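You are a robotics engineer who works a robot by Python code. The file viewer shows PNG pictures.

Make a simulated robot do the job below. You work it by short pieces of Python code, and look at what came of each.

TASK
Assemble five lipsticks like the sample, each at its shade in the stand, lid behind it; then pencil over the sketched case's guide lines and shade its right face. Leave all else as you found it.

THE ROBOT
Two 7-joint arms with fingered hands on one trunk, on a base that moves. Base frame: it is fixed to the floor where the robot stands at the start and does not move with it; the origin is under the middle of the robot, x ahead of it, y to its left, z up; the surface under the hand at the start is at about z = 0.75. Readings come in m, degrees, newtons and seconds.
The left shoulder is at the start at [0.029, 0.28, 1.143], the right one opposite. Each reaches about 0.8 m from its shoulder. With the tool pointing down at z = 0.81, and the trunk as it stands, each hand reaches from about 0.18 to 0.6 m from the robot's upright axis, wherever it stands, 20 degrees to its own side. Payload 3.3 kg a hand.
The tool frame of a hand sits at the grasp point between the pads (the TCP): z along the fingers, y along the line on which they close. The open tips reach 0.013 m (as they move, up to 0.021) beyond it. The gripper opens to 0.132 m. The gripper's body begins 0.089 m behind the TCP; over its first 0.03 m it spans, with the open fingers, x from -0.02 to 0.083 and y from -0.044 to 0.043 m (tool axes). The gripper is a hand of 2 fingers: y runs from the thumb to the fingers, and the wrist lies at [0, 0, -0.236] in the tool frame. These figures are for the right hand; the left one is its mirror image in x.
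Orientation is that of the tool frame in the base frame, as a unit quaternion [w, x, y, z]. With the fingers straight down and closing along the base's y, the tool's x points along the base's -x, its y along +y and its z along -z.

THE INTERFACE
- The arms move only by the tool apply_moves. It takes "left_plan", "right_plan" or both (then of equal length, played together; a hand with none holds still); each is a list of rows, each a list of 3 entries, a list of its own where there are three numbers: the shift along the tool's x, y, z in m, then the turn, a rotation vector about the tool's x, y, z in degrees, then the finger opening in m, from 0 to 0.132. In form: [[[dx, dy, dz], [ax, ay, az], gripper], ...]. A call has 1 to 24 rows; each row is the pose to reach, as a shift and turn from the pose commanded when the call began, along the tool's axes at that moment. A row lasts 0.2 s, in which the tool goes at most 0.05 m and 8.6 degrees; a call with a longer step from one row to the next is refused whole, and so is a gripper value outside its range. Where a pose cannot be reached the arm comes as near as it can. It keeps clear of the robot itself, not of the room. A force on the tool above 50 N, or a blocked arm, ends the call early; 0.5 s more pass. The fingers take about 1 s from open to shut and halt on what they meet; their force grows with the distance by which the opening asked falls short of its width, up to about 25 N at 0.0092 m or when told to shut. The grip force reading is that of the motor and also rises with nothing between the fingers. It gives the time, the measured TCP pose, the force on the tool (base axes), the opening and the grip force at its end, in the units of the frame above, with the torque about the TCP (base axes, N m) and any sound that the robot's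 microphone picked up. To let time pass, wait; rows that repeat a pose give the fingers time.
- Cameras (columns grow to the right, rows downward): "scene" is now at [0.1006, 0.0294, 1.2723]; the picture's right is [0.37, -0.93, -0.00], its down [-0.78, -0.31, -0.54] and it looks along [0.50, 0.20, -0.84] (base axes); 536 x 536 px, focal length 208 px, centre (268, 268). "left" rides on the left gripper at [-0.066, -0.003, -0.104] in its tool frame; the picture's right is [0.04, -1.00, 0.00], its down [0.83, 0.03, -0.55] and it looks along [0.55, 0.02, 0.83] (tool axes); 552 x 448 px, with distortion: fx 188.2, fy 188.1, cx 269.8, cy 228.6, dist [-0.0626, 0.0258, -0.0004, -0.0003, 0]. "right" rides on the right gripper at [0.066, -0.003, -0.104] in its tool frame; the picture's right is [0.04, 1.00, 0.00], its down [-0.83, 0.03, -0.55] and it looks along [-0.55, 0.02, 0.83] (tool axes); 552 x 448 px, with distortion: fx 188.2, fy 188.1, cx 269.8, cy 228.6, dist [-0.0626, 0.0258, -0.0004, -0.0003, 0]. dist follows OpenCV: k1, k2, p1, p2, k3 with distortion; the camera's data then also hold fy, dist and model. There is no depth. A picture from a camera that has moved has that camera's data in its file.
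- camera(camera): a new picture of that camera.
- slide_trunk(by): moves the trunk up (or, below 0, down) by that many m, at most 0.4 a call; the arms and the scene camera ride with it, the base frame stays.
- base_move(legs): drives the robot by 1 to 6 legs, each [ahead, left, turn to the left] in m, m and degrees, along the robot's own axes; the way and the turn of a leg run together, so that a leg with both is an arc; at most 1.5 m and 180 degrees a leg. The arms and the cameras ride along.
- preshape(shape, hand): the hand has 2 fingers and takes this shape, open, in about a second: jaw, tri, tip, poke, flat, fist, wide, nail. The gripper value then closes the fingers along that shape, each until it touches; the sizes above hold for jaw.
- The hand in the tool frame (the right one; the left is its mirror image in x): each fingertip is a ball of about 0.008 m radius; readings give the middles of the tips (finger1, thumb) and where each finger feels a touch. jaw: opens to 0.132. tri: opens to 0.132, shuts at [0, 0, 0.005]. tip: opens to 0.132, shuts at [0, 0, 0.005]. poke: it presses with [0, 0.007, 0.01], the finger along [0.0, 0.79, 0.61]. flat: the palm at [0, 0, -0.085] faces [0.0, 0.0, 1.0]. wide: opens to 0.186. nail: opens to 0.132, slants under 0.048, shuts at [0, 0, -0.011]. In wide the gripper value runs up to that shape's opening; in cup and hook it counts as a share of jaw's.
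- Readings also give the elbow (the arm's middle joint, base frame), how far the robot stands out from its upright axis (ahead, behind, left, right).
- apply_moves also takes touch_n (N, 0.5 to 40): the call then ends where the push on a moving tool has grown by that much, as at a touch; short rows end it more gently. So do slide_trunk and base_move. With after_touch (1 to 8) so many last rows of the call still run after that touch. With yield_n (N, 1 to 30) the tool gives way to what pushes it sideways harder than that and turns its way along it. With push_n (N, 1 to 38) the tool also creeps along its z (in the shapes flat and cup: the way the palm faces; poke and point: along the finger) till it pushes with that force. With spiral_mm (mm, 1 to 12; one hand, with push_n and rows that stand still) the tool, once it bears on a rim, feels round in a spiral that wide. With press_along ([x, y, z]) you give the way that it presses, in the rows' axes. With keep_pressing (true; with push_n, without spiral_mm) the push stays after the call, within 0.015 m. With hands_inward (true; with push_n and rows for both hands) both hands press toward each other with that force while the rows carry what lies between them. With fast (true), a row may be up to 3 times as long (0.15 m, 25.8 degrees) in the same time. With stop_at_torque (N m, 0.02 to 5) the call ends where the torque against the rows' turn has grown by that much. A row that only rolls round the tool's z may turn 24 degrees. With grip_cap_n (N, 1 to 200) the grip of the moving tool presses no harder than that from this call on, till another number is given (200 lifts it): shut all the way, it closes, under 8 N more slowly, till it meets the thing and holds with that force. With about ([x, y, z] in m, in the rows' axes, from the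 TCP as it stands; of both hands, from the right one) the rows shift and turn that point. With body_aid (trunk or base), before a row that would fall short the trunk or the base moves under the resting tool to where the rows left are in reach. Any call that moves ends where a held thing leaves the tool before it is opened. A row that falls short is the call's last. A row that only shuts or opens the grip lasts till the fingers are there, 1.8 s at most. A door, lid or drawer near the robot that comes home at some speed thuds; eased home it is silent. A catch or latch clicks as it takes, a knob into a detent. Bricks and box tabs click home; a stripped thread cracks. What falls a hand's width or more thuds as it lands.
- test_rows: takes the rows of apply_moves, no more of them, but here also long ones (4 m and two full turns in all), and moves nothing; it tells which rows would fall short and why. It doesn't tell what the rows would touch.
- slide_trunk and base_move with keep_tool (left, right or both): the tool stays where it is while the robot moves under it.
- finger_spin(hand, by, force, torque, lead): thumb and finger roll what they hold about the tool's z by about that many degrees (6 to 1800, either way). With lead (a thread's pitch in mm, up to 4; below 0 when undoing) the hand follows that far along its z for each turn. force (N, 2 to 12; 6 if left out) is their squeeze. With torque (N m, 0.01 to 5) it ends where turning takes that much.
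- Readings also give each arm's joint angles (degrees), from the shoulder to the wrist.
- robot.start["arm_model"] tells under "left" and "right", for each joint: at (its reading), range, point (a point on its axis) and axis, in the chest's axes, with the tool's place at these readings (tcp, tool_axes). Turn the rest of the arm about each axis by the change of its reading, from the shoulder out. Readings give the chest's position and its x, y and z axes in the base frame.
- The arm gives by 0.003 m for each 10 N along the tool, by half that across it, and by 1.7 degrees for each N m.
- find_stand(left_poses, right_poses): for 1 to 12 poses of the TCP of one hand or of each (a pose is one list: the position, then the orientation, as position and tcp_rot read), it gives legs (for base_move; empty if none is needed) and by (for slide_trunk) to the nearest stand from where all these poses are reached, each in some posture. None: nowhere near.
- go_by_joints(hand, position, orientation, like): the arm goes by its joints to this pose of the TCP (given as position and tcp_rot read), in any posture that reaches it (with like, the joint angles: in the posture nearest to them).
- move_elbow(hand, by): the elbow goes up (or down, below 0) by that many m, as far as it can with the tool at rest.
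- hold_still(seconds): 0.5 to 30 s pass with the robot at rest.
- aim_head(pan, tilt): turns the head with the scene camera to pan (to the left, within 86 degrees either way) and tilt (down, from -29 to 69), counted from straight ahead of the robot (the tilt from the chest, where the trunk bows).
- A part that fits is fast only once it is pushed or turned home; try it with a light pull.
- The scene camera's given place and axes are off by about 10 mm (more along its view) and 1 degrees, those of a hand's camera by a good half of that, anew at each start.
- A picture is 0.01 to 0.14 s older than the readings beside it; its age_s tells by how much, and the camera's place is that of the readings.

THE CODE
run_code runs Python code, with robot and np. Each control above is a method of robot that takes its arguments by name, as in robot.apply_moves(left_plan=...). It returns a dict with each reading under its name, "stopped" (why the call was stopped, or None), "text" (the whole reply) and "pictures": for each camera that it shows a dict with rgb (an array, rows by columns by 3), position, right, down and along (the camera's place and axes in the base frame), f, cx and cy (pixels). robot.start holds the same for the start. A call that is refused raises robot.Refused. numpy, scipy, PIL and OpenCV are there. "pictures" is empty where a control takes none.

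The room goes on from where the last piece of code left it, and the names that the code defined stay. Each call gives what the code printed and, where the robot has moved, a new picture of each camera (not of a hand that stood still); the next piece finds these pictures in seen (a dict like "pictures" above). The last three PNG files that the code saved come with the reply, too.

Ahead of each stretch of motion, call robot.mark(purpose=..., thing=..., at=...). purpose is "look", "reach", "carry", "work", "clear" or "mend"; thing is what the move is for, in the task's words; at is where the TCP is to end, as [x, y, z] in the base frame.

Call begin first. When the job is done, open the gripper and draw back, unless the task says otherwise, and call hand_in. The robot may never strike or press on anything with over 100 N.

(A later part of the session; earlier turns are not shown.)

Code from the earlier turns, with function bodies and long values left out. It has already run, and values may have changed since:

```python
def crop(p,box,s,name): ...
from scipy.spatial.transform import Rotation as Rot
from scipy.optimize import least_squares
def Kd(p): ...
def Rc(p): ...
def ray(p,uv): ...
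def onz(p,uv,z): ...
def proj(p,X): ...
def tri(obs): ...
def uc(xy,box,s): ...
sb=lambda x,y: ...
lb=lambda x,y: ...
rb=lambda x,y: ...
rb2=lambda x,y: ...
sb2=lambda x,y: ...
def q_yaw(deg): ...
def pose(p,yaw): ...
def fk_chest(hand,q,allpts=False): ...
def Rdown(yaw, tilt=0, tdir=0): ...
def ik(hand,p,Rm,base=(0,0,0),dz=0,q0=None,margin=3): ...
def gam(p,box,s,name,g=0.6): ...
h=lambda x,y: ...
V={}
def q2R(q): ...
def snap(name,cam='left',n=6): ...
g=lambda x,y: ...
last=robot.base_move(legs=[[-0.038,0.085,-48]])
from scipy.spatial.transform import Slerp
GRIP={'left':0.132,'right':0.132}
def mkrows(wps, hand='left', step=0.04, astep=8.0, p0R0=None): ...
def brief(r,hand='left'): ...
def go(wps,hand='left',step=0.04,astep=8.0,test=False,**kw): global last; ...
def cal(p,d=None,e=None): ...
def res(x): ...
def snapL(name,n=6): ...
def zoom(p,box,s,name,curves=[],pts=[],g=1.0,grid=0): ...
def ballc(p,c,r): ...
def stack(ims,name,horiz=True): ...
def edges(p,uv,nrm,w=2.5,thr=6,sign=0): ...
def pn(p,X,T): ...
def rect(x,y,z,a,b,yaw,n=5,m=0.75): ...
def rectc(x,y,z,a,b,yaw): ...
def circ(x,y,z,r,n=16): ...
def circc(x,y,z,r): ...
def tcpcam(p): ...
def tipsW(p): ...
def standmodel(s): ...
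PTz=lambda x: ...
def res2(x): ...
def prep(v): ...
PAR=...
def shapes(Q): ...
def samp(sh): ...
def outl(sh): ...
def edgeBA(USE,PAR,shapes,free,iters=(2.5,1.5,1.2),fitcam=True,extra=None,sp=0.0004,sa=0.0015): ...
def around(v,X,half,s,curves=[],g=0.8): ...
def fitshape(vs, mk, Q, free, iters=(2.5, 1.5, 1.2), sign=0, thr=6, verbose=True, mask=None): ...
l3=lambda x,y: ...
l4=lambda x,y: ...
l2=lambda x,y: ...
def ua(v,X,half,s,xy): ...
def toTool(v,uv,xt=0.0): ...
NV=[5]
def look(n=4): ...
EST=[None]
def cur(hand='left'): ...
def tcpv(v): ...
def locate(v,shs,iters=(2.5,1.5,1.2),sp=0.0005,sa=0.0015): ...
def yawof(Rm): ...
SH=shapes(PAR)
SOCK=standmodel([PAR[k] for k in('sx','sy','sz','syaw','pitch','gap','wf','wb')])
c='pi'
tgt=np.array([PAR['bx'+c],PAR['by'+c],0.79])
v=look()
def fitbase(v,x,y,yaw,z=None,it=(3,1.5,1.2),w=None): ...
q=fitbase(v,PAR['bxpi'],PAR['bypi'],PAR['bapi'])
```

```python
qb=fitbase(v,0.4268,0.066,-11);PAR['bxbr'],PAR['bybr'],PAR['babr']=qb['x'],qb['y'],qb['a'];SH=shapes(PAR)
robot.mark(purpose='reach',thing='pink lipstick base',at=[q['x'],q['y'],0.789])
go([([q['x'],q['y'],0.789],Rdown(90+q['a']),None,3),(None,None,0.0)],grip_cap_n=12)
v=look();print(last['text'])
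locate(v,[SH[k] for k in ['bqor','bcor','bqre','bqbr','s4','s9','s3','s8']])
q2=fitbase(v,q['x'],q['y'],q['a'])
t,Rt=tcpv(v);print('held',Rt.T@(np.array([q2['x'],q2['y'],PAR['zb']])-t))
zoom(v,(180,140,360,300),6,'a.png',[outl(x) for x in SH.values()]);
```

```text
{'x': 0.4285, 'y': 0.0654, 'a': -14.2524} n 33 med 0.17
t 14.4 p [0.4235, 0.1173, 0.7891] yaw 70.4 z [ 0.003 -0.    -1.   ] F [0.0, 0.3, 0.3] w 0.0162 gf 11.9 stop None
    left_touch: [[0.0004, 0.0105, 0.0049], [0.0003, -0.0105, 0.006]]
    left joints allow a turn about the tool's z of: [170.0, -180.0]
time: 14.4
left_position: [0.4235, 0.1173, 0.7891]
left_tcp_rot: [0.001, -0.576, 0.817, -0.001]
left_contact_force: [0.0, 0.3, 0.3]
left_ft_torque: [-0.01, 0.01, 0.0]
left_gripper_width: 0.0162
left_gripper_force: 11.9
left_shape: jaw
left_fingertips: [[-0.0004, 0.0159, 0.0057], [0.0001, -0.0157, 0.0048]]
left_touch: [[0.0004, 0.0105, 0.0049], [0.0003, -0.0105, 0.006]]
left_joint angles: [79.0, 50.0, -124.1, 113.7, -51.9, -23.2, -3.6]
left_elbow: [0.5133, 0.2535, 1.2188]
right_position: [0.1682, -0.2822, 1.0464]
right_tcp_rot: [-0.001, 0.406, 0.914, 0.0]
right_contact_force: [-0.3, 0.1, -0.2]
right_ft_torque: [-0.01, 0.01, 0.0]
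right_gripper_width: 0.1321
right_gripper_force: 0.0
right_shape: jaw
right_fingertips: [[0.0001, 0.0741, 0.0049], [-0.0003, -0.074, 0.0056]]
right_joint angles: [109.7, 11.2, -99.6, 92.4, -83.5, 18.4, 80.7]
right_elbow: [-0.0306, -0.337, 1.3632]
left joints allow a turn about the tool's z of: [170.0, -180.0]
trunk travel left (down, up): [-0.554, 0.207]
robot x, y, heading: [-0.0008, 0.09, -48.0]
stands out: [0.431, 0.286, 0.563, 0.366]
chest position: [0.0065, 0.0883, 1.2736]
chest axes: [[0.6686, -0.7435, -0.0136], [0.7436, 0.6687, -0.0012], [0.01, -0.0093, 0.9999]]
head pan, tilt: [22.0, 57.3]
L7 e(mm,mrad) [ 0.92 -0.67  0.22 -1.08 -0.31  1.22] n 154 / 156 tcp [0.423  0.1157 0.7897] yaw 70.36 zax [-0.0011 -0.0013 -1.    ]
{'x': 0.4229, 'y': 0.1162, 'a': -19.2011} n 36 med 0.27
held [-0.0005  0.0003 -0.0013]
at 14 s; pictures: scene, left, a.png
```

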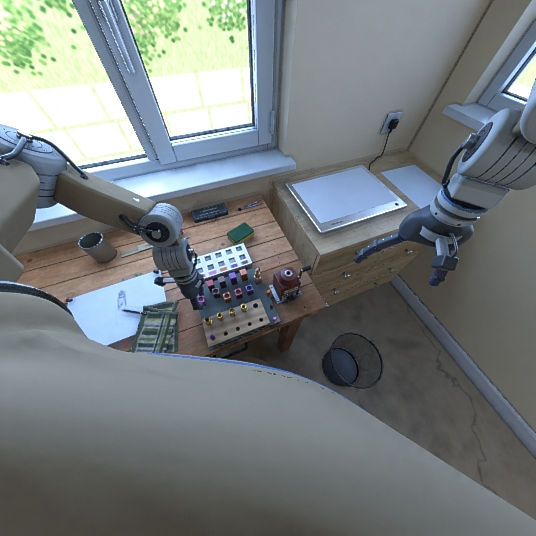

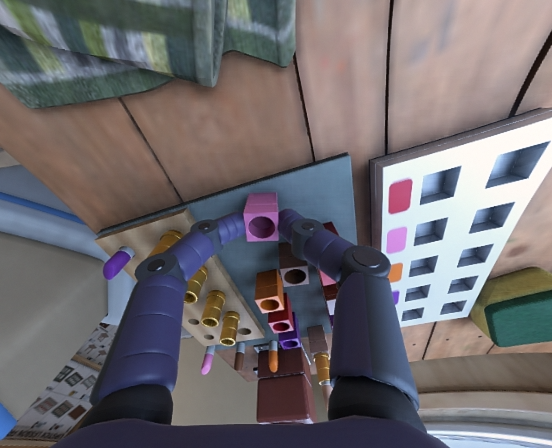

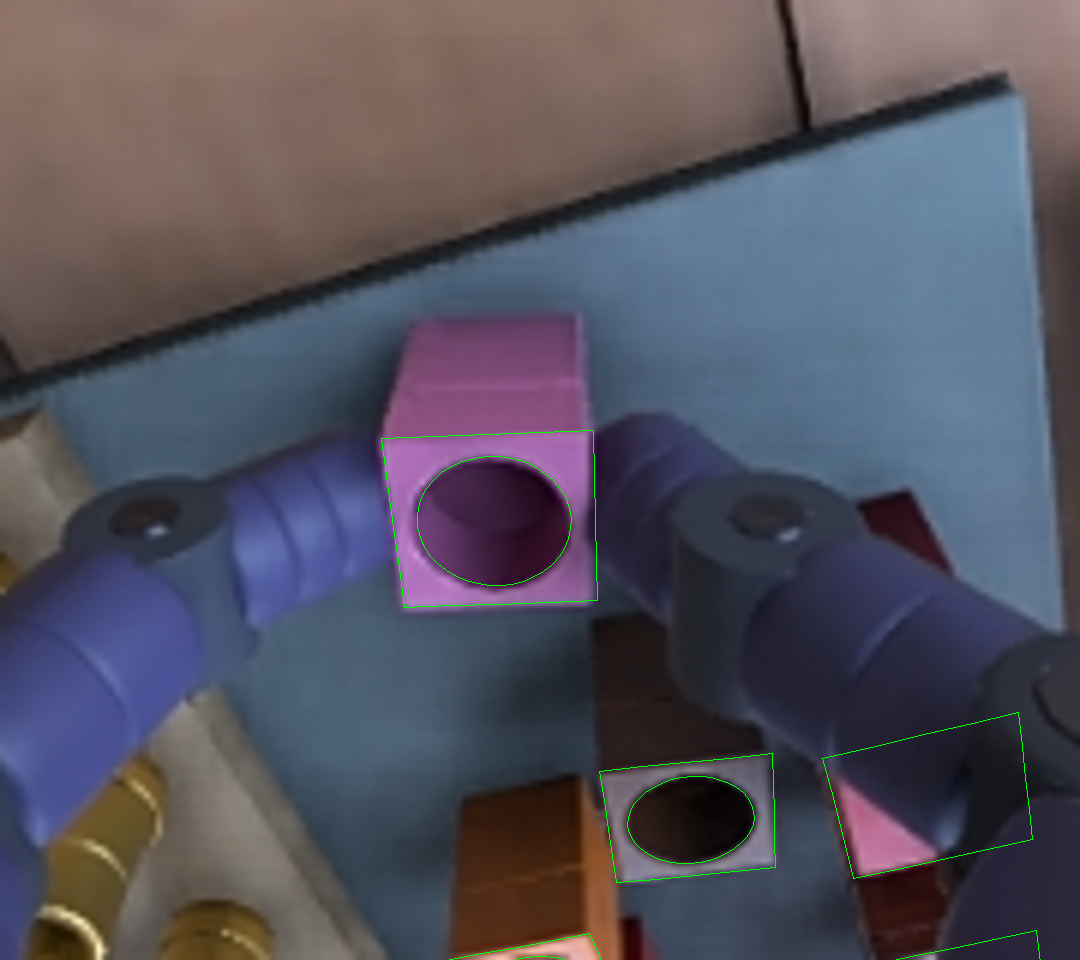

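```python
def arc(p1,R1,zc,up=0.02,down=0.015,g=None,ds=0.03,p0R0=None,g0=None):
    # rounded path: straight up, over at height zc, straight down; returns waypoints (one row each)
    p0,R0=cur() if p0R0 is None else p0R0;p1=np.array(p1,float)
    a=np.array([p0[0],p0[1],max(zc,p0[2])]);b=np.array([p1[0],p1[1],max(zc,p1[2])]);Lh=np.linalg.norm(b-a);u=(b-a)/max(Lh,1e-9)
    ra=min(up,a[2]-p0[2]);rb_=min(down,b[2]-p1[2]);rh=min(0.025,Lh/2);t=np.linspace(0,1,12)[:,None]
    bez=lambda A,B,C:(1-t)**2*A+2*t*(1-t)*B+t*t*C
    Pp=np.vstack([p0,bez(a-[0,0,ra],a,a+u*rh),bez(b-u*rh,b,b-[0,0,rb_]),p1])
    sl=np.r_[0,np.cumsum(np.linalg.norm(np.diff(Pp,axis=0),axis=1))]
    ang=np.degrees(Rot.from_matrix(R0.T@R1).magnitude());slp=Slerp([0,1],Rot.from_matrix([R0,R1]))
    hs=np.clip((Pp[:,:2]-p0[:2])@u[:2]/max(np.linalg.norm(b[:2]-a[:2])*np.linalg.norm(u[:2]),1e-9),0,1) if Lh>1e-4 else sl/sl[-1]
    cost=np.r_[0,np.cumsum(np.maximum(np.diff(sl)/ds*(1+0.5*(np.abs(np.diff(Pp[:,2]))>0.7*np.diff(sl))),np.abs(np.diff(hs))*ang/7.8))]
    n=int(np.ceil(cost[-1]));out=[];g0=GRIP['left'] if g0 is None else g0
    for c_ in np.linspace(0,cost[-1],n+1)[1:]:
        h=float(np.clip(np.interp(c_,cost,hs),0,1))
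        out.append((np.array([np.interp(c_,cost,Pp[:,k]) for k in range(3)]),slp(h).as_matrix(),None if g is None else g0+(g-g0)*h))
    out[-1]=(p1,R1,g)
    return out
def boxmodel(Q,Rt,w,h,hole):
    # box with its top centre at Q.xyz, turned in the tool's axes; edges that the hand camera sees
    Rb=Rt@Rot.from_rotvec(np.radians([Q['ax'],Q['ay'],Q['az']])).as_matrix();c=np.array([Q['x'],Q['y'],Q['z']])
    X,T=rect(0,0,0,w,w,0);Xs=[X];Ts=[T];t=np.linspace(-.75,.75,7)
    Xs.append(np.c_[-w/2+0*t,t*w/2,h+0*t]);Ts.append(np.tile([0,1.,0],(7,1)))
    for sy in(-1,1):
        zz=np.linspace(0.3,0.92,6)*h;Xs.append(np.c_[-w/2+0*zz,sy*w/2+0*zz,zz]);Ts.append(np.tile([0,0,1.],(6,1)))
    if hole: X,T=circ(0,0,0,hole);Xs.append(X);Ts.append(T)
    return np.vstack(Xs)@Rb.T+c,np.vstack(Ts)@Rb.T,Rb
def heldbox(v,off,w,h,hole,ang=(0,0,0),free=('x','y','az','ay'),show='a.png',extra=[]):
    t,Rt=tcpv(v);c=t+Rt@np.array(off);Q=dict(x=c[0],y=c[1],z=c[2],ax=ang[0],ay=ang[1],az=ang[2])
    Q=fitshape([v],lambda Q:[boxmodel(Q,Rt,w,h,hole)[:2]],Q,list(free),(2.0,1.3,1.0))
    X,T,Rb=boxmodel(Q,Rt,w,h,hole);top=np.array([Q['x'],Q['y'],Q['z']]);bot=top+Rb[:,2]*h
    if show: zoom(v,(180,140,360,300),5,show,extra,[proj(cal(v),X)],g=0.8)
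    print('top in tool',(Rt.T@(top-t)*1000).round(2),'bottom',bot,'yaw %.2f'%(yawof(Rb)-90),'axis',Rb[:,2])
    return top,bot,Rb
HB=0.036;PAR['wbase']=0.021
top,bot,Rb=heldbox(v,[-0.0005,0.0003,-0.0013],0.021,HB,0.008,show=None)
sk=SOCK[3];YS=90+PAR['syaw']
robot.mark(purpose='carry',thing='pink lipstick base',at=[sk[0],sk[1],0.793])
go(arc([sk[0],sk[1],0.8105],Rdown(YS),0.85,up=0.008))
v=look()
locate(v,[SH[k] for k in ['s4','s9','s1','s0','lre']])
top,bot,Rb=heldbox(v,[-0.0005,0.0003,-0.0013],0.021,HB,0.008,extra=[outl(x) for x in SH.values()]);print(sk)
```

```text
{'x': 0.4229, 'y': 0.1162, 'az': -0.2124, 'ay': 3.3797} n 55 med 0.17
top in tool [-0.47  0.25 -1.3 ] bottom [0.4221 0.1141 0.7551] yaw -19.43 axis [-0.0208 -0.0569 -0.9982]
t 16.7 p [0.5403, 0.0474, 0.8093] yaw 85.4 z [-0.001  0.001 -1.   ] F [-0.8, -0.8, 0.1] w 0.0161 gf 11.7 stop None
    left_touch: [[0.0001, 0.011, 0.0052], [0.0004, -0.0095, 0.005]]
    left joints allow a turn about the tool's z of: [170.0, -190.0]
L8 e(mm,mrad) [-0.08  0.67  0.7   0.16  0.37  0.6 ] n 98 / 100 tcp [0.5396 0.0484 0.8099] yaw 85.46 zax [-0.0018  0.0034 -1.    ]
{'x': 0.5391, 'y': 0.0489, 'az': -0.5238, 'ay': 3.3923} n 54 med 0.3
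top in tool [-0.47  0.46 -1.3 ] bottom [0.5389 0.0469 0.7753] yaw -4.01 axis [-0.0062 -0.0556 -0.9984]
(np.float64(0.5389070520206147), np.float64(0.04988246085244619), np.float64(0.770796173753855), np.float64(0.02239747817362029), np.float64(0.02239747817362029), np.float64(-4.65409364813037))
at 17 s; pictures: scene, left, a.png
```

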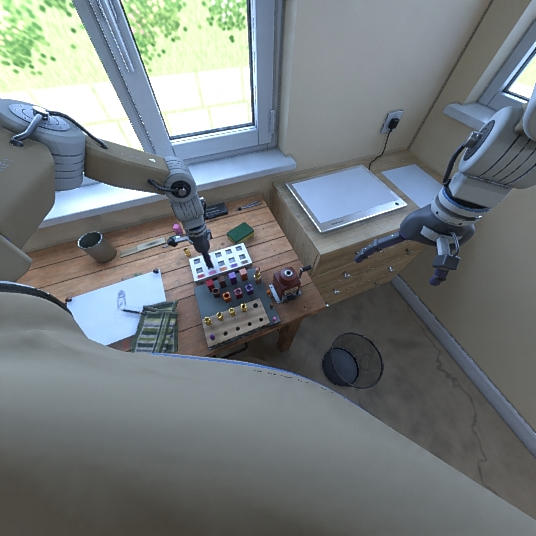

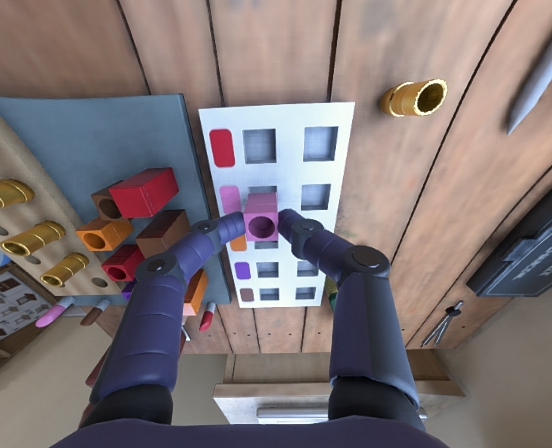

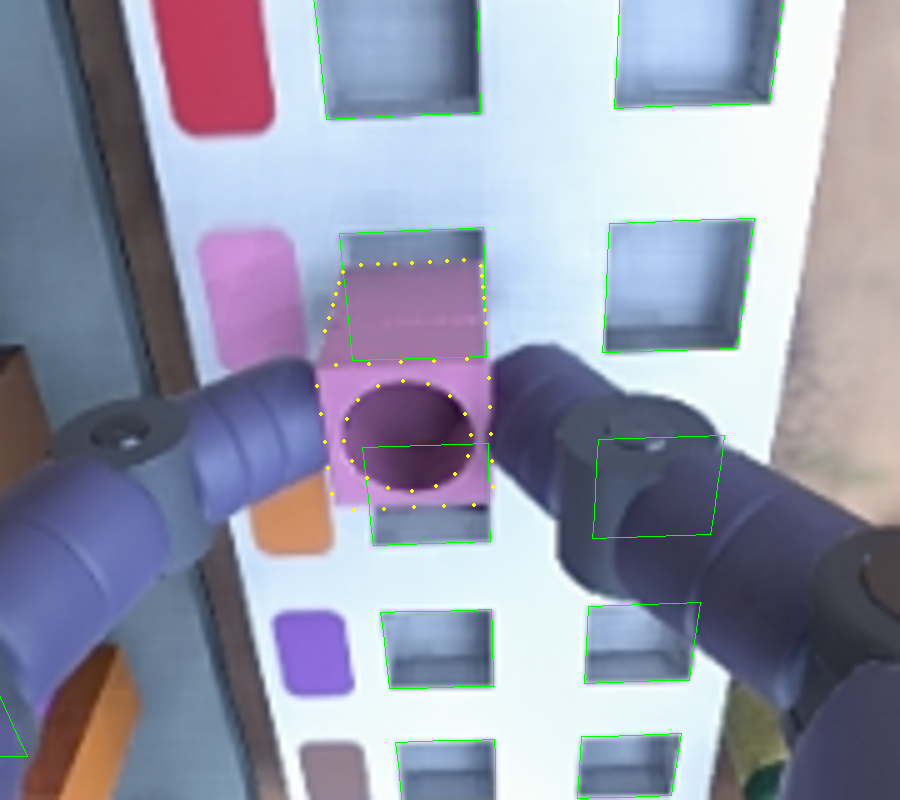

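```python
for vv in ['L6','L7']:
    Rt=Rdown(90-19.6)
    Q=fitshape([vv],lambda Q:[boxmodel(Q,Rt,Q['w'],Q['h'],0.008)[:2]],dict(x=0.4233,y=0.1163,z=0.791,ax=0,ay=0,az=0,h=0.033,w=0.021),['x','y','h','w','az'],(2.5,1.3,1.0))
Rt=Rdown(90-4)
Q=fitshape(['L5'],lambda Q:[boxmodel(Q,Rt,Q['w'],Q['h'],0)[:2]],dict(x=PAR['lxre'],y=PAR['lyre'],z=PAR['zl'],ax=0,ay=0,az=0,h=0.046,w=0.021),['x','y','h','w','az'],(2.5,1.3,1.0))
print('mat corner',tri([(cal('L4'),l4(745,73)),(cal('L3'),l3(100,380)),(cal('L0'),lb(146,146)),(cal('L6'),uc((712,273),(100,60),3))]))
sk4=SOCK[4];cv=[rectc(sk4[0],sk4[1],0.7708-d,0.0224,0.0224,sk4[5]) for d in (0,0.012)]+[rectc(SOCK[9][0],SOCK[9][1],0.7708-d,0.0224,0.0224,sk4[5]) for d in (0,0.012)]
zoom('L8',(230,115,350,175),9,'a.png',cv,g=1.5);
```

```text
{'x': 0.4235, 'y': 0.1163, 'h': 0.0314, 'w': 0.0209, 'az': 0.0933} n 52 med 0.14
{'x': 0.4229, 'y': 0.1161, 'h': 0.0315, 'w': 0.0209, 'az': 0.2943} n 53 med 0.22
{'x': 0.4577, 'y': 0.0725, 'h': 0.0453, 'w': 0.0203, 'az': 0.2962} n 37 med 0.07
mat corner (array([0.4919, 0.1279, 0.7561]), [0.1, 0.3, 0.4, 0.7])
at 17 s; pictures: a.png
```

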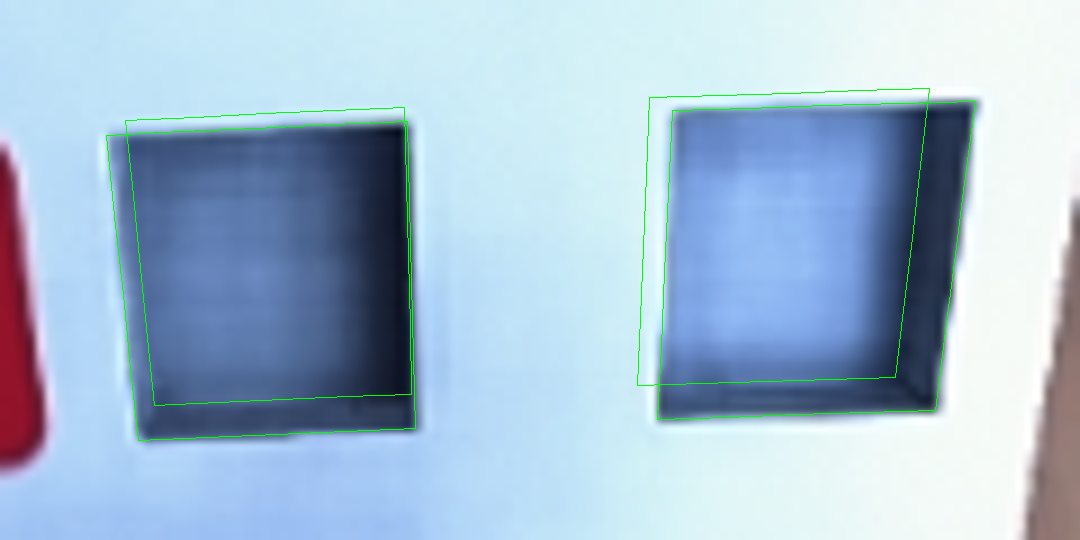

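```python
HV=0.0315
top,bot,Rb=heldbox(v,[-0.0005,0.0003,-0.0013],0.021,HV,0.008,show=None)
def aim(v,top,Rb,xy,ztop,yaw=None,level=True):
    # tool pose that puts the held thing upright with its top centre at (xy,ztop)
    t,Rt=tcpv(v)
    if yaw is not None: dR=Rdown(90+yaw)@Rb.T
    else:
        ax=np.cross(Rb[:,2],[0,0,-1.]);dR=Rot.from_rotvec(ax).as_matrix()
    if not level: dR=Rot.from_rotvec([0,0,Rot.from_matrix(dR).as_rotvec()[2]]).as_matrix()
    return np.array([xy[0],xy[1],ztop])+dR@(t-top),dR@Rt
p1,R1_=aim(v,top,Rb,sk,0.8085,sk[5]);print(p1-cur()[0])
robot.mark(purpose='carry',thing='pink lipstick base',at=(p1-[0,0,0.0145]).tolist())
go([(p1,R1_,None),(p1-[0,0,0.002],R1_,None),(p1-[0,0,0.018],R1_,None,4)],touch_n=2.5)
v=look()
locate(v,[SH[k] for k in ['s4','s9','s1','s0','lre']])
top,bot,Rb=heldbox(v,[-0.0005,0.0003,-0.0013],0.021,HV,0.008,free=('x','y','az'),extra=[outl(x) for x in SH.values()]);print(top,sk)
```

```text
{'x': 0.5393, 'y': 0.0488, 'az': -0.8141, 'ay': 0.2494} n 52 med 0.26
top in tool [-0.41  0.25 -1.3 ] bottom [0.5393 0.0488 0.7797] yaw -3.72 axis [-0.0021 -0.001  -1.    ]
[-0.0004  0.0011 -0.0027]
t 18.2 p [0.5379, 0.0505, 0.8001] yaw 84.5 z [-0.003  0.003 -1.   ] F [0.5, -0.5, 0.2] w 0.0162 gf 11.9 stop stopped in row 5 (left hand): the force on the tool changed by as much as was asked; the commanded pose now lies on the row's line, as far along as the tool got
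    left_touch: [[0.0001, 0.0104, 0.005], [0.0004, -0.0113, 0.0045]]
    left joints allow a turn about the tool's z of: [170.0, -190.0]
    stopped in row 5 (left hand): the force on the tool changed by as much as was asked; the commanded pose now lies on the row's line, as far along as the tool got
L9 e(mm,mrad) [ 0.33  0.37  0.26  0.12 -0.22 -0.81] n 100 / 100 tcp [0.5382 0.0507 0.8006] yaw 84.48 zax [-0.0027  0.0036 -1.    ]
{'x': 0.5379, 'y': 0.0511, 'az': 0.5707} n 45 med 0.26
top in tool [-0.34  0.34 -1.3 ] bottom [0.5378 0.0512 0.7704] yaw -6.10 axis [-0.0027  0.0036 -1.    ]
[0.5379 0.0511 0.8019] (np.float64(0.5389070520206147), np.float64(0.04988246085244619), np.float64(0.770796173753855), np.float64(0.02239747817362029), np.float64(0.02239747817362029), np.float64(-4.65409364813037))
at 18 s; pictures: scene, left, a.png
```

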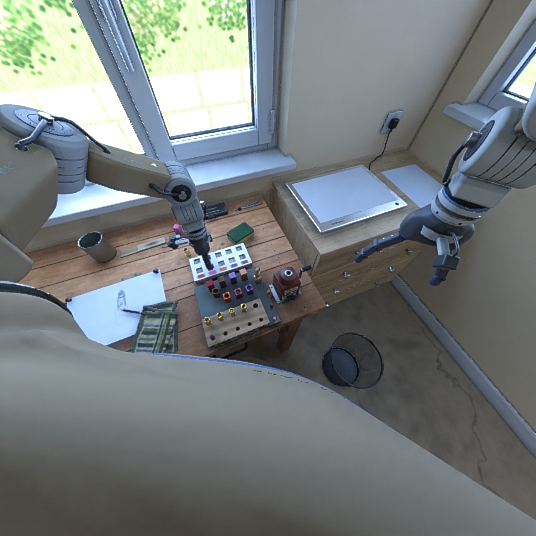

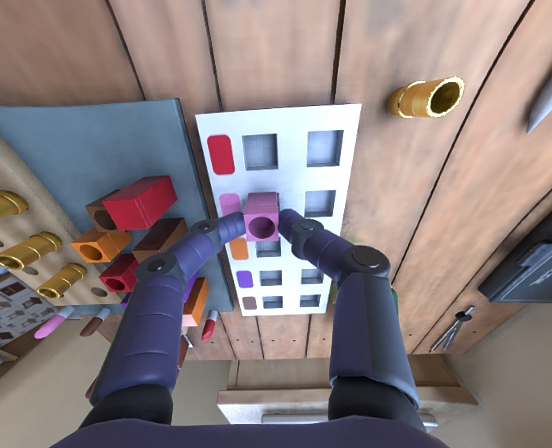

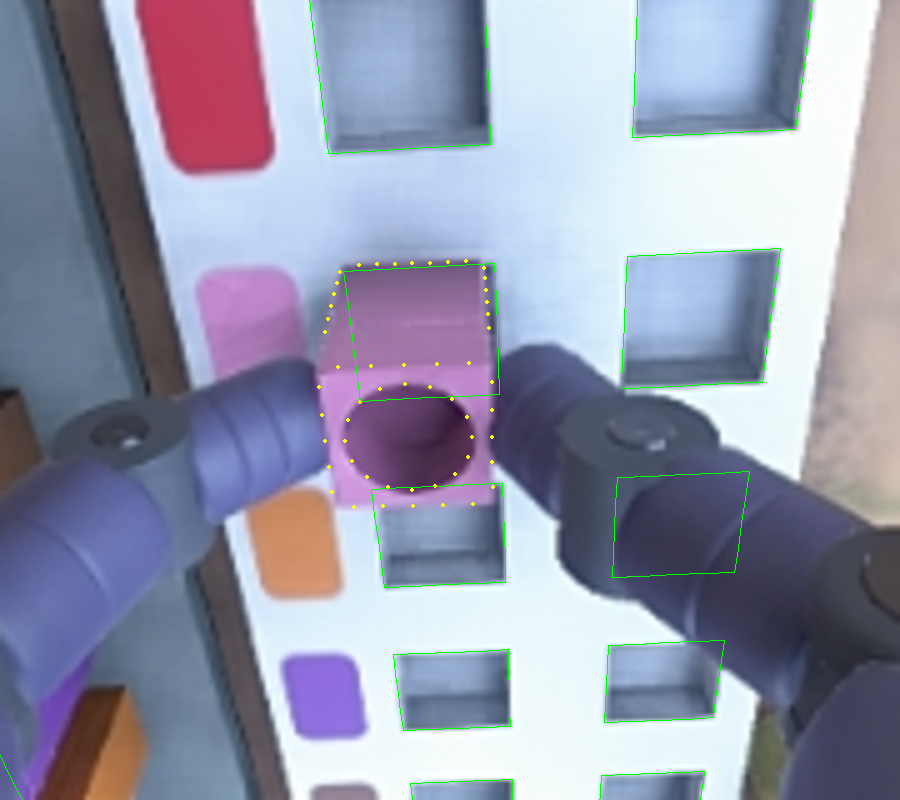

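```python
CM=[tcpv(v)[0].copy(),tcpv(v)[1].copy()]
LOG=[]
def cur(hand='left'):
    if hand=='left': return CM[0].copy(),CM[1].copy()
    return np.array(last[hand+'_position']),q2R(last[hand+'_tcp_rot'])
def go(wps,hand='left',step=0.04,astep=8.0,test=False,**kw):
    global last
    p0,R0=cur(hand);rows=mkrows(wps,hand,step,astep)
    if test: print(len(rows),robot.test_rows(**{hand+'_plan':rows})['text'].split('\n')[:3]);return
    last=robot.apply_moves(**{hand+'_plan':rows},**kw);GRIP[hand]=rows[-1][2];brief(last,hand)
    if hand=='left':
        Pp=np.array([p0]+[p0+R0@np.array(r[0]) for r in rows]);Rs=[R0]+[R0@Rot.from_rotvec(np.radians(r[1])).as_matrix() for r in rows]
        CM[0],CM[1]=Pp[-1],Rs[-1]
        if last['stopped'] or 'push_n' in kw:
            m=np.array(last['left_position']);best=None
            for i in range(len(rows)):
                d=Pp[i+1]-Pp[i];t=np.clip((m-Pp[i])@d/max(d@d,1e-12),0,1);x=Pp[i]+t*d
                if best is None or np.linalg.norm(x-m)<=best[0]: best=(np.linalg.norm(x-m),x,i)
            CM[0],CM[1]=best[1],Rs[best[2]+1]
            if best[0]>0.002 or 'push_n' in kw: CM[0]=np.r_[CM[0][:2],m[2]] if np.linalg.norm(m[:2]-CM[0][:2])<0.002 else m
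    return last
def sync(v,gp=0.6,gr=0.4):
    t,Rt=tcpv(v);d=t-CM[0];r_=Rot.from_matrix(Rt@CM[1].T).as_rotvec()
    print('  off from commanded',(d*1000).round(2),np.degrees(r_).round(2))
    CM[0]=CM[0]+gp*d;CM[1]=Rot.from_rotvec(gr*r_).as_matrix()@CM[1]
def place_xy(sk,off,Rm): return np.array([sk[0],sk[1],0])-np.r_[(Rm@np.array([off[0],off[1],0]))[:2],0]
Rm=Rdown(YS);pp=place_xy(sk,[-0.0004,0.0003],Rm)
robot.mark(purpose='mend',thing='pink lipstick base',at=(pp+[0,0,0.789]).tolist())
go([(pp+[0,0,0.802],Rm,None),(pp+[0,0,0.8015],Rm,None),(pp+[0,0,0.785],Rm,None,4)],touch_n=2.5)
v=look()
locate(v,[SH[k] for k in ['s4','s9','s1','s0','lre']]);sync(v)
top,bot,Rb=heldbox(v,[-0.0005,0.0003,-0.0013],0.021,HV,0.008,free=('x','y','az'),extra=[outl(x) for x in SH.values()]);print(top,sk)
```

```text
t 20.0 p [0.5398, 0.0491, 0.7909] yaw 85.1 z [ 0.003 -0.    -1.   ] F [0.7, 0.9, 1.4] w 0.0163 gf 12.3 stop stopped in row 6 (left hand): the force on the tool changed by as much as was asked; the commanded pose now lies on the row's line, as far along as the tool got
    left_touch: [[0.0001, 0.0112, 0.0053], [-0.0006, -0.0102, 0.0051]]
    left joints allow a turn about the tool's z of: [170.0, -200.0]
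    stopped in row 6 (left hand): the force on the tool changed by as much as was asked; the commanded pose now lies on the row's line, as far along as the tool got
L10 e(mm,mrad) [ 0.2   0.24 -0.16  0.58  0.26  0.97] n 99 / 100 tcp [0.5395 0.0494 0.7908] yaw 84.91 zax [ 0.0025  0.0009 -1.    ]
  off from commanded [ 0.34 -0.02 -0.11] [ 0.05 -0.15 -0.44]
{'x': 0.5394, 'y': 0.0497, 'az': -0.649} n 46 med 0.37
top in tool [-0.25  0.14 -1.3 ] bottom [0.5395 0.0497 0.7606] yaw -4.44 axis [ 0.0025  0.0009 -1.    ]
[0.5394 0.0497 0.7921] (np.float64(0.5389070520206147), np.float64(0.04988246085244619), np.float64(0.770796173753855), np.float64(0.02239747817362029), np.float64(0.02239747817362029), np.float64(-4.65409364813037))
at 20 s; pictures: scene, left, a.png
```

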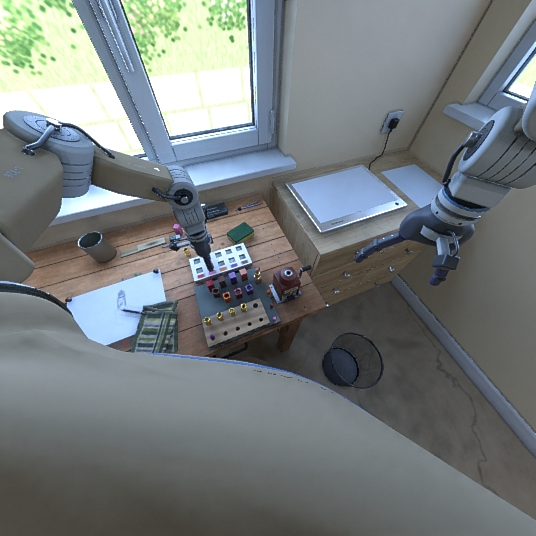

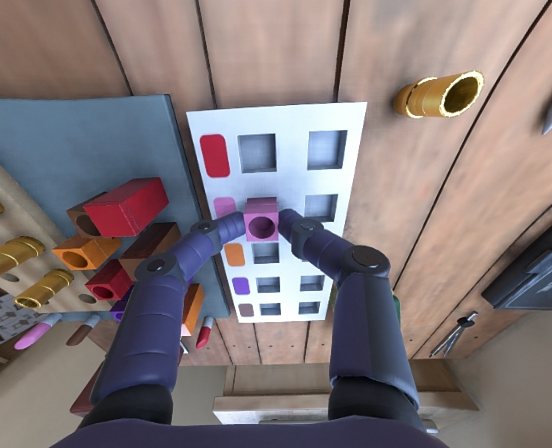

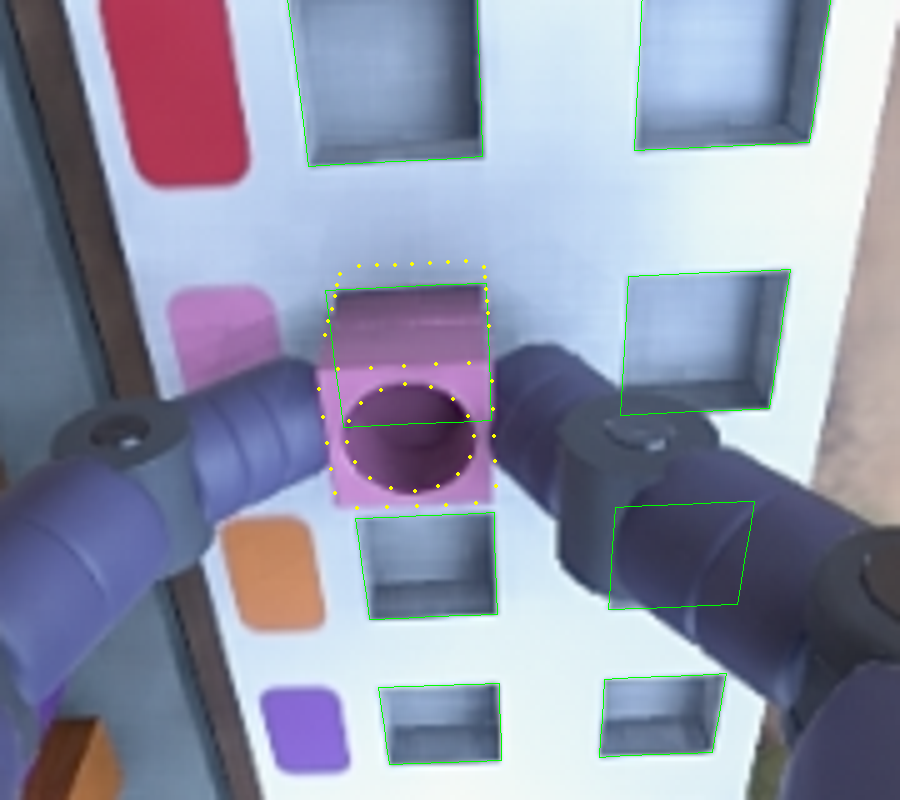

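```python
NAME={'br':'brown','pu':'purple','or':'orange','pi':'pink','re':'red'}
def release(w,thing):
    robot.mark(purpose='clear',thing=thing,at=CM[0].tolist());GRIP['left']=w
    return [(CM[0].copy(),CM[1].copy(),w)]
def leave_and(wps_fn,w,thing_old,thing_new,at,**kw):
    # open where it stands, then go on to the next thing
    robot.mark(purpose='clear',thing=thing_old,at=(CM[0]).tolist());GRIP['left']=w
    go([(None,None,w)])
    robot.mark(purpose='reach',thing=thing_new,at=[float(a) for a in at])
    return go(wps_fn(),**kw)
c='br';tgt=np.array([PAR['bx'+c],PAR['by'+c],0.789])
leave_and(lambda:arc(tgt+[0,0,0.034],Rdown(PAR['babr']),0.835,up=0.015),0.029,'pink lipstick base','brown lipstick base',tgt)
v=look()
locate(v,[SH[k] for k in ['s4','s0','s1','s2','h2','h3','h4','bqre','bqpu','lre']]);sync(v,0.2,0.3)
q=fitbase(v,PAR['bxbr'],PAR['bybr'],PAR['babr'])
zoom(v,(100,0,460,330),3,'a.png',[outl(x) for x in SH.values()]);
```

```text
t 21.2 p [0.5393, 0.0489, 0.7908] yaw 85.1 z [ 0.003 -0.    -1.   ] F [-0.3, -0.4, -0.2] w 0.028 gf 0.1 stop None
    left joints allow a turn about the tool's z of: [170.0, -200.0]
t 24.6 p [0.4286, 0.0655, 0.8236] yaw -14.3 z [ 0.004 -0.    -1.   ] F [0.4, -0.2, -0.2] w 0.0272 gf 0.0 stop None
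    left joints allow a turn about the tool's z of: [90.0, -260.0]
L11 e(mm,mrad) [ 0.09 -0.11 -0.36  0.31 -0.51  1.11] n 126 / 188 tcp [0.4278 0.0651 0.8232] yaw -14.22 zax [ 0.0023 -0.0014 -1.    ]
  off from commanded [-0.7 -0.3  0.2] [-0.08 -0.13  0.03]
{'x': 0.4286, 'y': 0.0654, 'a': -11.9348} n 36 med 0.16
at 25 s; pictures: scene, left, a.png
```

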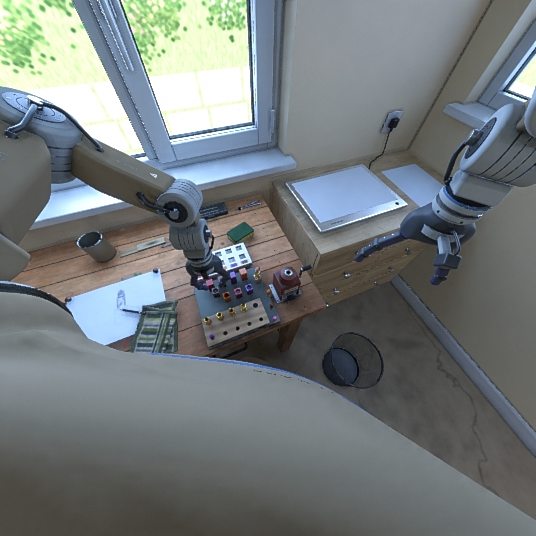

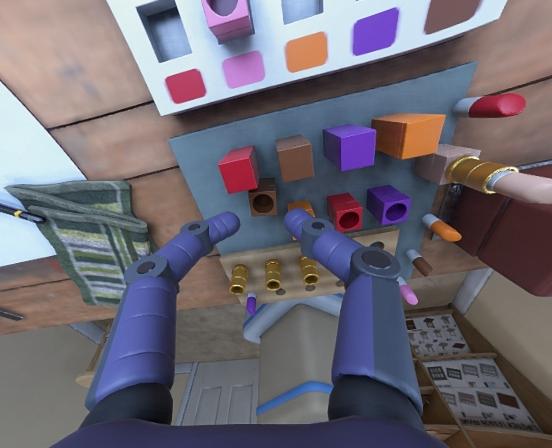

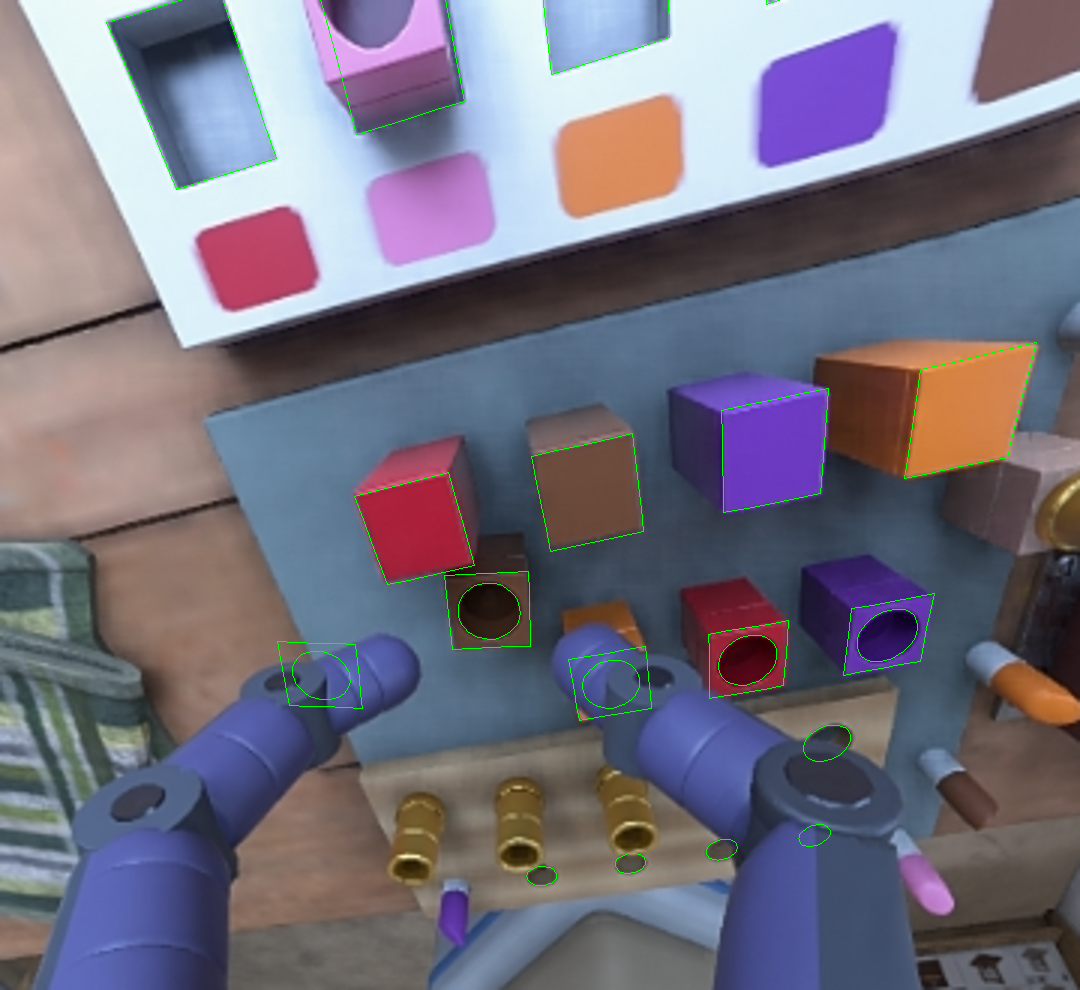

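```python
def grip_at(p,Rm,cap,thing,n=3):
    robot.mark(purpose='reach',thing=thing,at=[float(a) for a in p])
    r=go([(p,Rm,None,n),(None,None,0.0)],grip_cap_n=cap);return r
grip_at([q['x'],q['y'],0.789],Rdown(-11.8),12,'brown lipstick base')
v=look()
locate(v,[SH[k] for k in ['s4','s1','s2','lbr','lpu','lor','bqpu','lre']]);sync(v)
t,Rt=tcpv(v);off=Rt.T@(np.array([q['x'],q['y'],0.791])-t)
top,bot,Rb=heldbox(v,off,0.021,HV,0.008,show='b.png');off=Rt.T@(top-t)
sk=SOCK[0]
if last['left_gripper_width']>0.013 and not last['stopped']:
    robot.mark(purpose='carry',thing='brown lipstick base',at=[sk[0],sk[1],0.791])
    Rm=Rdown(YS);pp=place_xy(sk,off,Rm)
    go(arc(pp+[0,0,0.806],Rm,0.85,up=0.006,down=0.012))
    v=look()
    locate(v,[SH[k] for k in ['s4','s9','s8','s2','s7','s1','s6']]);sync(v,0.0,0.0)
    top,bot,Rb=heldbox(v,off,0.021,HV,0.008,extra=[outl(x) for x in SH.values()]);print(sk)
```

```text
t 26.5 p [0.4283, 0.0649, 0.7894] yaw -11.9 z [ 0.004  0.002 -1.   ] F [-0.1, -0.5, 1.8] w 0.0178 gf 12.0 stop None
    left_touch: [[0.0, 0.0126, 0.005], [-0.0006, -0.0091, 0.0055]]
    left joints allow a turn about the tool's z of: [90.0, -260.0]
L12 e(mm,mrad) [ 0.31  0.46  0.3   0.65 -0.39  0.41] n 95 / 160 tcp [0.4287 0.0653 0.7899] yaw -11.90 zax [ 0.0039  0.     -1.    ]
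  off from commanded [ 0.1  -0.13  0.93] [ 0.   -0.22 -0.1 ]
{'x': 0.4282, 'y': 0.0673, 'az': 2.7362, 'ay': -0.0267} n 39 med 0.22
top in tool [ 0.85  1.89 -1.07] bottom [0.4284 0.0673 0.7595] yaw -104.64 axis [ 0.0043 -0.0001 -1.    ]
t 30.9 p [0.5315, -0.0684, 0.8046] yaw 85.5 z [ 0.006  0.003 -1.   ] F [0.7, 0.4, 0.1] w 0.0176 gf 12.0 stop None
    left_touch: [[0.0002, 0.0122, 0.005], [-0.0006, -0.0093, 0.0037]]
    left joints allow a turn about the tool's z of: [180.0, -360.0]
L13 e(mm,mrad) [ 0.42  0.95 -0.23  1.21 -0.51  0.24] n 82 / 140 tcp [ 0.5318 -0.0677  0.8054] yaw 85.51 zax [ 0.0036  0.0016 -1.    ]
  off from commanded [ 0.7   1.06 -0.63] [ 0.09 -0.21  0.17]
{'x': 0.5298, 'y': -0.0682, 'az': 2.6853, 'ay': -1.6162} n 46 med 0.27
top in tool [ 0.71  1.96 -1.07] bottom [ 0.53   -0.0673  0.7749] yaw -7.17 axis [ 0.0065  0.0297 -0.9995]
(np.float64(0.5291944136058766), np.float64(-0.06942512998161261), np.float64(0.770796173753855), np.float64(0.02239747817362029), np.float64(0.02239747817362029), np.float64(-4.65409364813037))
at 31 s; pictures: scene, left, b.png, a.png
```

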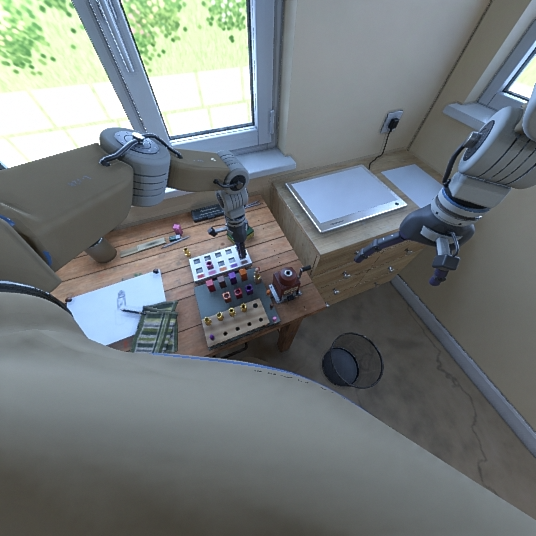

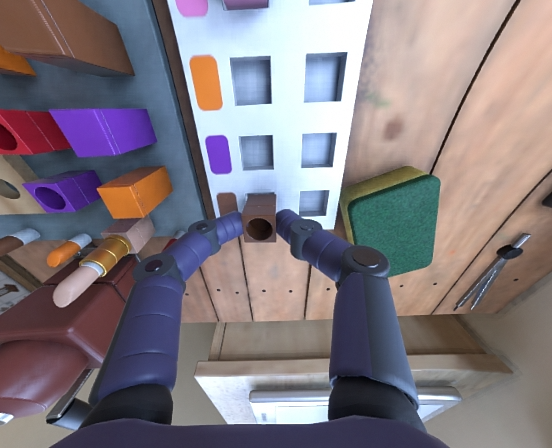

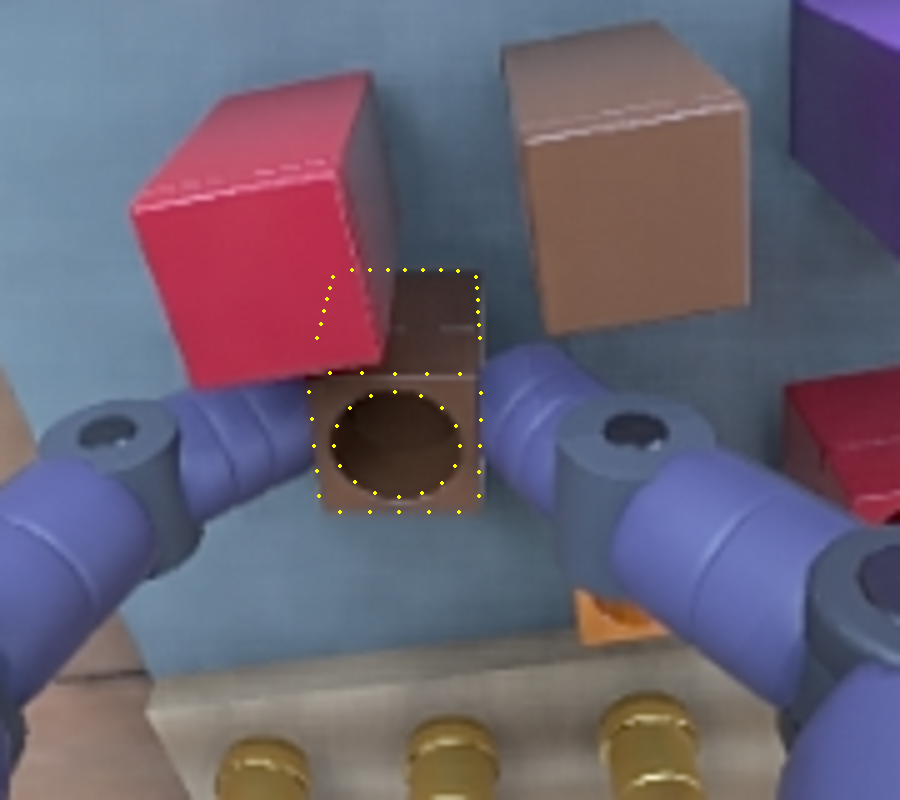

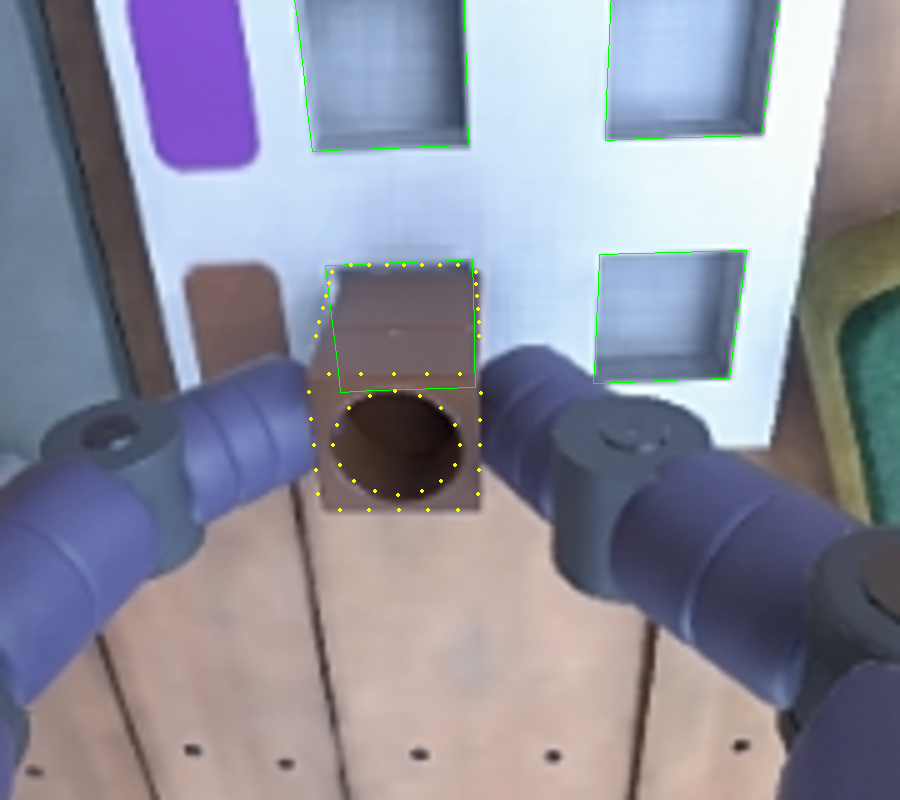

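```python
sync(v,0.5,0.4)
off=np.array([0.00075,0.00193,-0.00107])
Rm=Rdown(YS+2.6);pp=place_xy(sk,off,Rm)
robot.mark(purpose='carry',thing='brown lipstick base',at=(pp+[0,0,0.791]).tolist())
go([(pp+[0,0,0.8032],Rm,None,2)])
v=look()
locate(v,[SH[k] for k in ['s2','s7','s1','s6','s5']]);sync(v,0.0,0.0)
top,bot,Rb=heldbox(v,off,0.021,HV,0.008,ang=(0,0,2.7),free=('x','y','az'),extra=[outl(x) for x in SH.values()]);print((bot[:2]-sk[:2])*1000)
```

```text
off from commanded [ 0.7   1.06 -0.63] [ 0.09 -0.21  0.17]
t 31.6 p [0.5302, -0.068, 0.8032] yaw 87.9 z [ 0.001  0.001 -1.   ] F [0.3, -0.2, 0.0] w 0.0162 gf 11.9 stop None
    left_touch: [[0.0001, 0.0114, 0.0056], [-0.0008, -0.0103, 0.0056]]
    left joints allow a turn about the tool's z of: [180.0, -360.0]
L14 e(mm,mrad) [ 0.91  0.13  0.04  0.1  -1.05 -0.01] n 99 / 100 tcp [ 0.5315 -0.0681  0.8028] yaw 87.92 zax [ 0.0025  0.0015 -1.    ]
  off from commanded [ 0.35  0.6  -0.36] [ 0.09 -0.14 -0.02]
{'x': 0.5302, 'y': -0.0687, 'az': 1.315} n 48 med 0.26
top in tool [ 0.61  1.28 -1.07] bottom [ 0.5303 -0.0687  0.7724] yaw -3.39 axis [ 0.0025  0.0015 -1.    ]
[1.0731 0.7709]
at 32 s; pictures: scene, a.png
```

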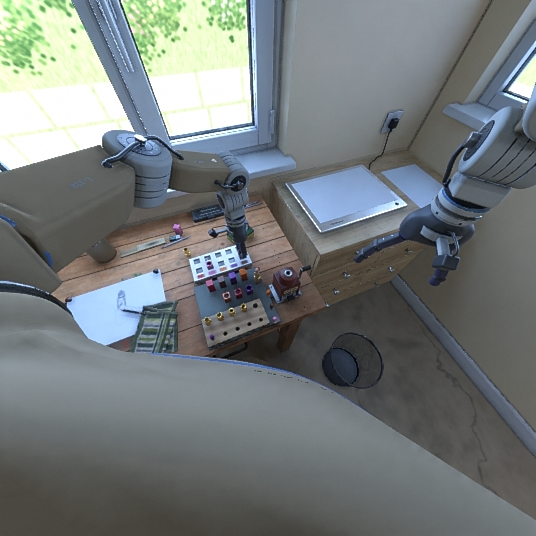

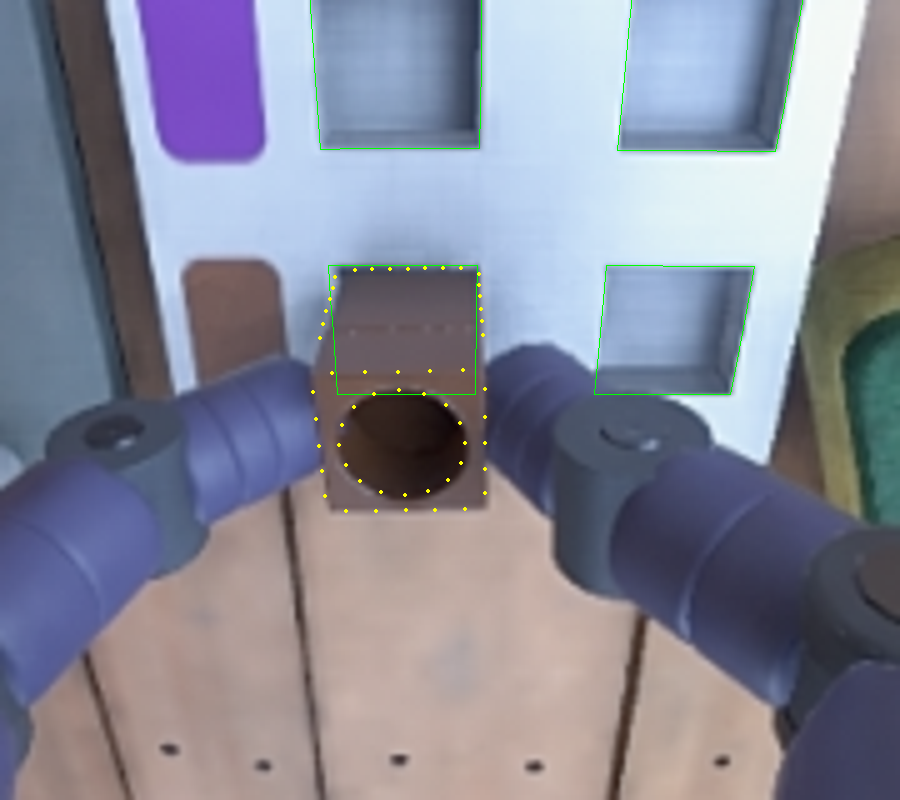

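```python
d=-(bot[:2]-np.array(sk[:2]))*0.85
p=CM[0]+np.r_[d,0];Rm=Rdown(YS+2.0)
go([(p,Rm,None),(p-[0,0,0.0005],Rm,None),(p-[0,0,0.018],Rm,None,4)],touch_n=2.5)
v=look()
locate(v,[SH[k] for k in ['s2','s7','s1','s6','s5']]);sync(v)
print('top z',(tcpv(v)[0]+tcpv(v)[1]@off)[2])
zoom(v,(180,140,360,300),5,'a.png',[outl(x) for x in SH.values()]);
```

```text
t 33.0 p [0.5292, -0.0706, 0.7992] yaw 87.4 z [ 0.001  0.001 -1.   ] F [0.2, -0.1, -0.2] w 0.0159 gf 11.3 stop stopped in row 5 (left hand): the force on the tool changed by as much as was asked; the commanded pose now lies on the row's line, as far along as the tool got
    left_touch: [[-0.0001, 0.0114, 0.0054], [-0.0008, -0.0097, 0.0051]]
    left joints allow a turn about the tool's z of: [180.0, -360.0]
    stopped in row 5 (left hand): the force on the tool changed by as much as was asked; the commanded pose now lies on the row's line, as far along as the tool got
L15 e(mm,mrad) [ 0.57  0.43  0.17  0.38 -0.61  0.07] n 100 / 100 tcp [ 0.5303 -0.0702  0.7996] yaw 87.37 zax [ 0.      0.0017 -1.    ]
  off from commanded [ 0.1  -0.8   0.41] [ 0.09 -0.    0.02]
top z 0.8006798904025173
at 33 s; pictures: scene, left, a.png
```

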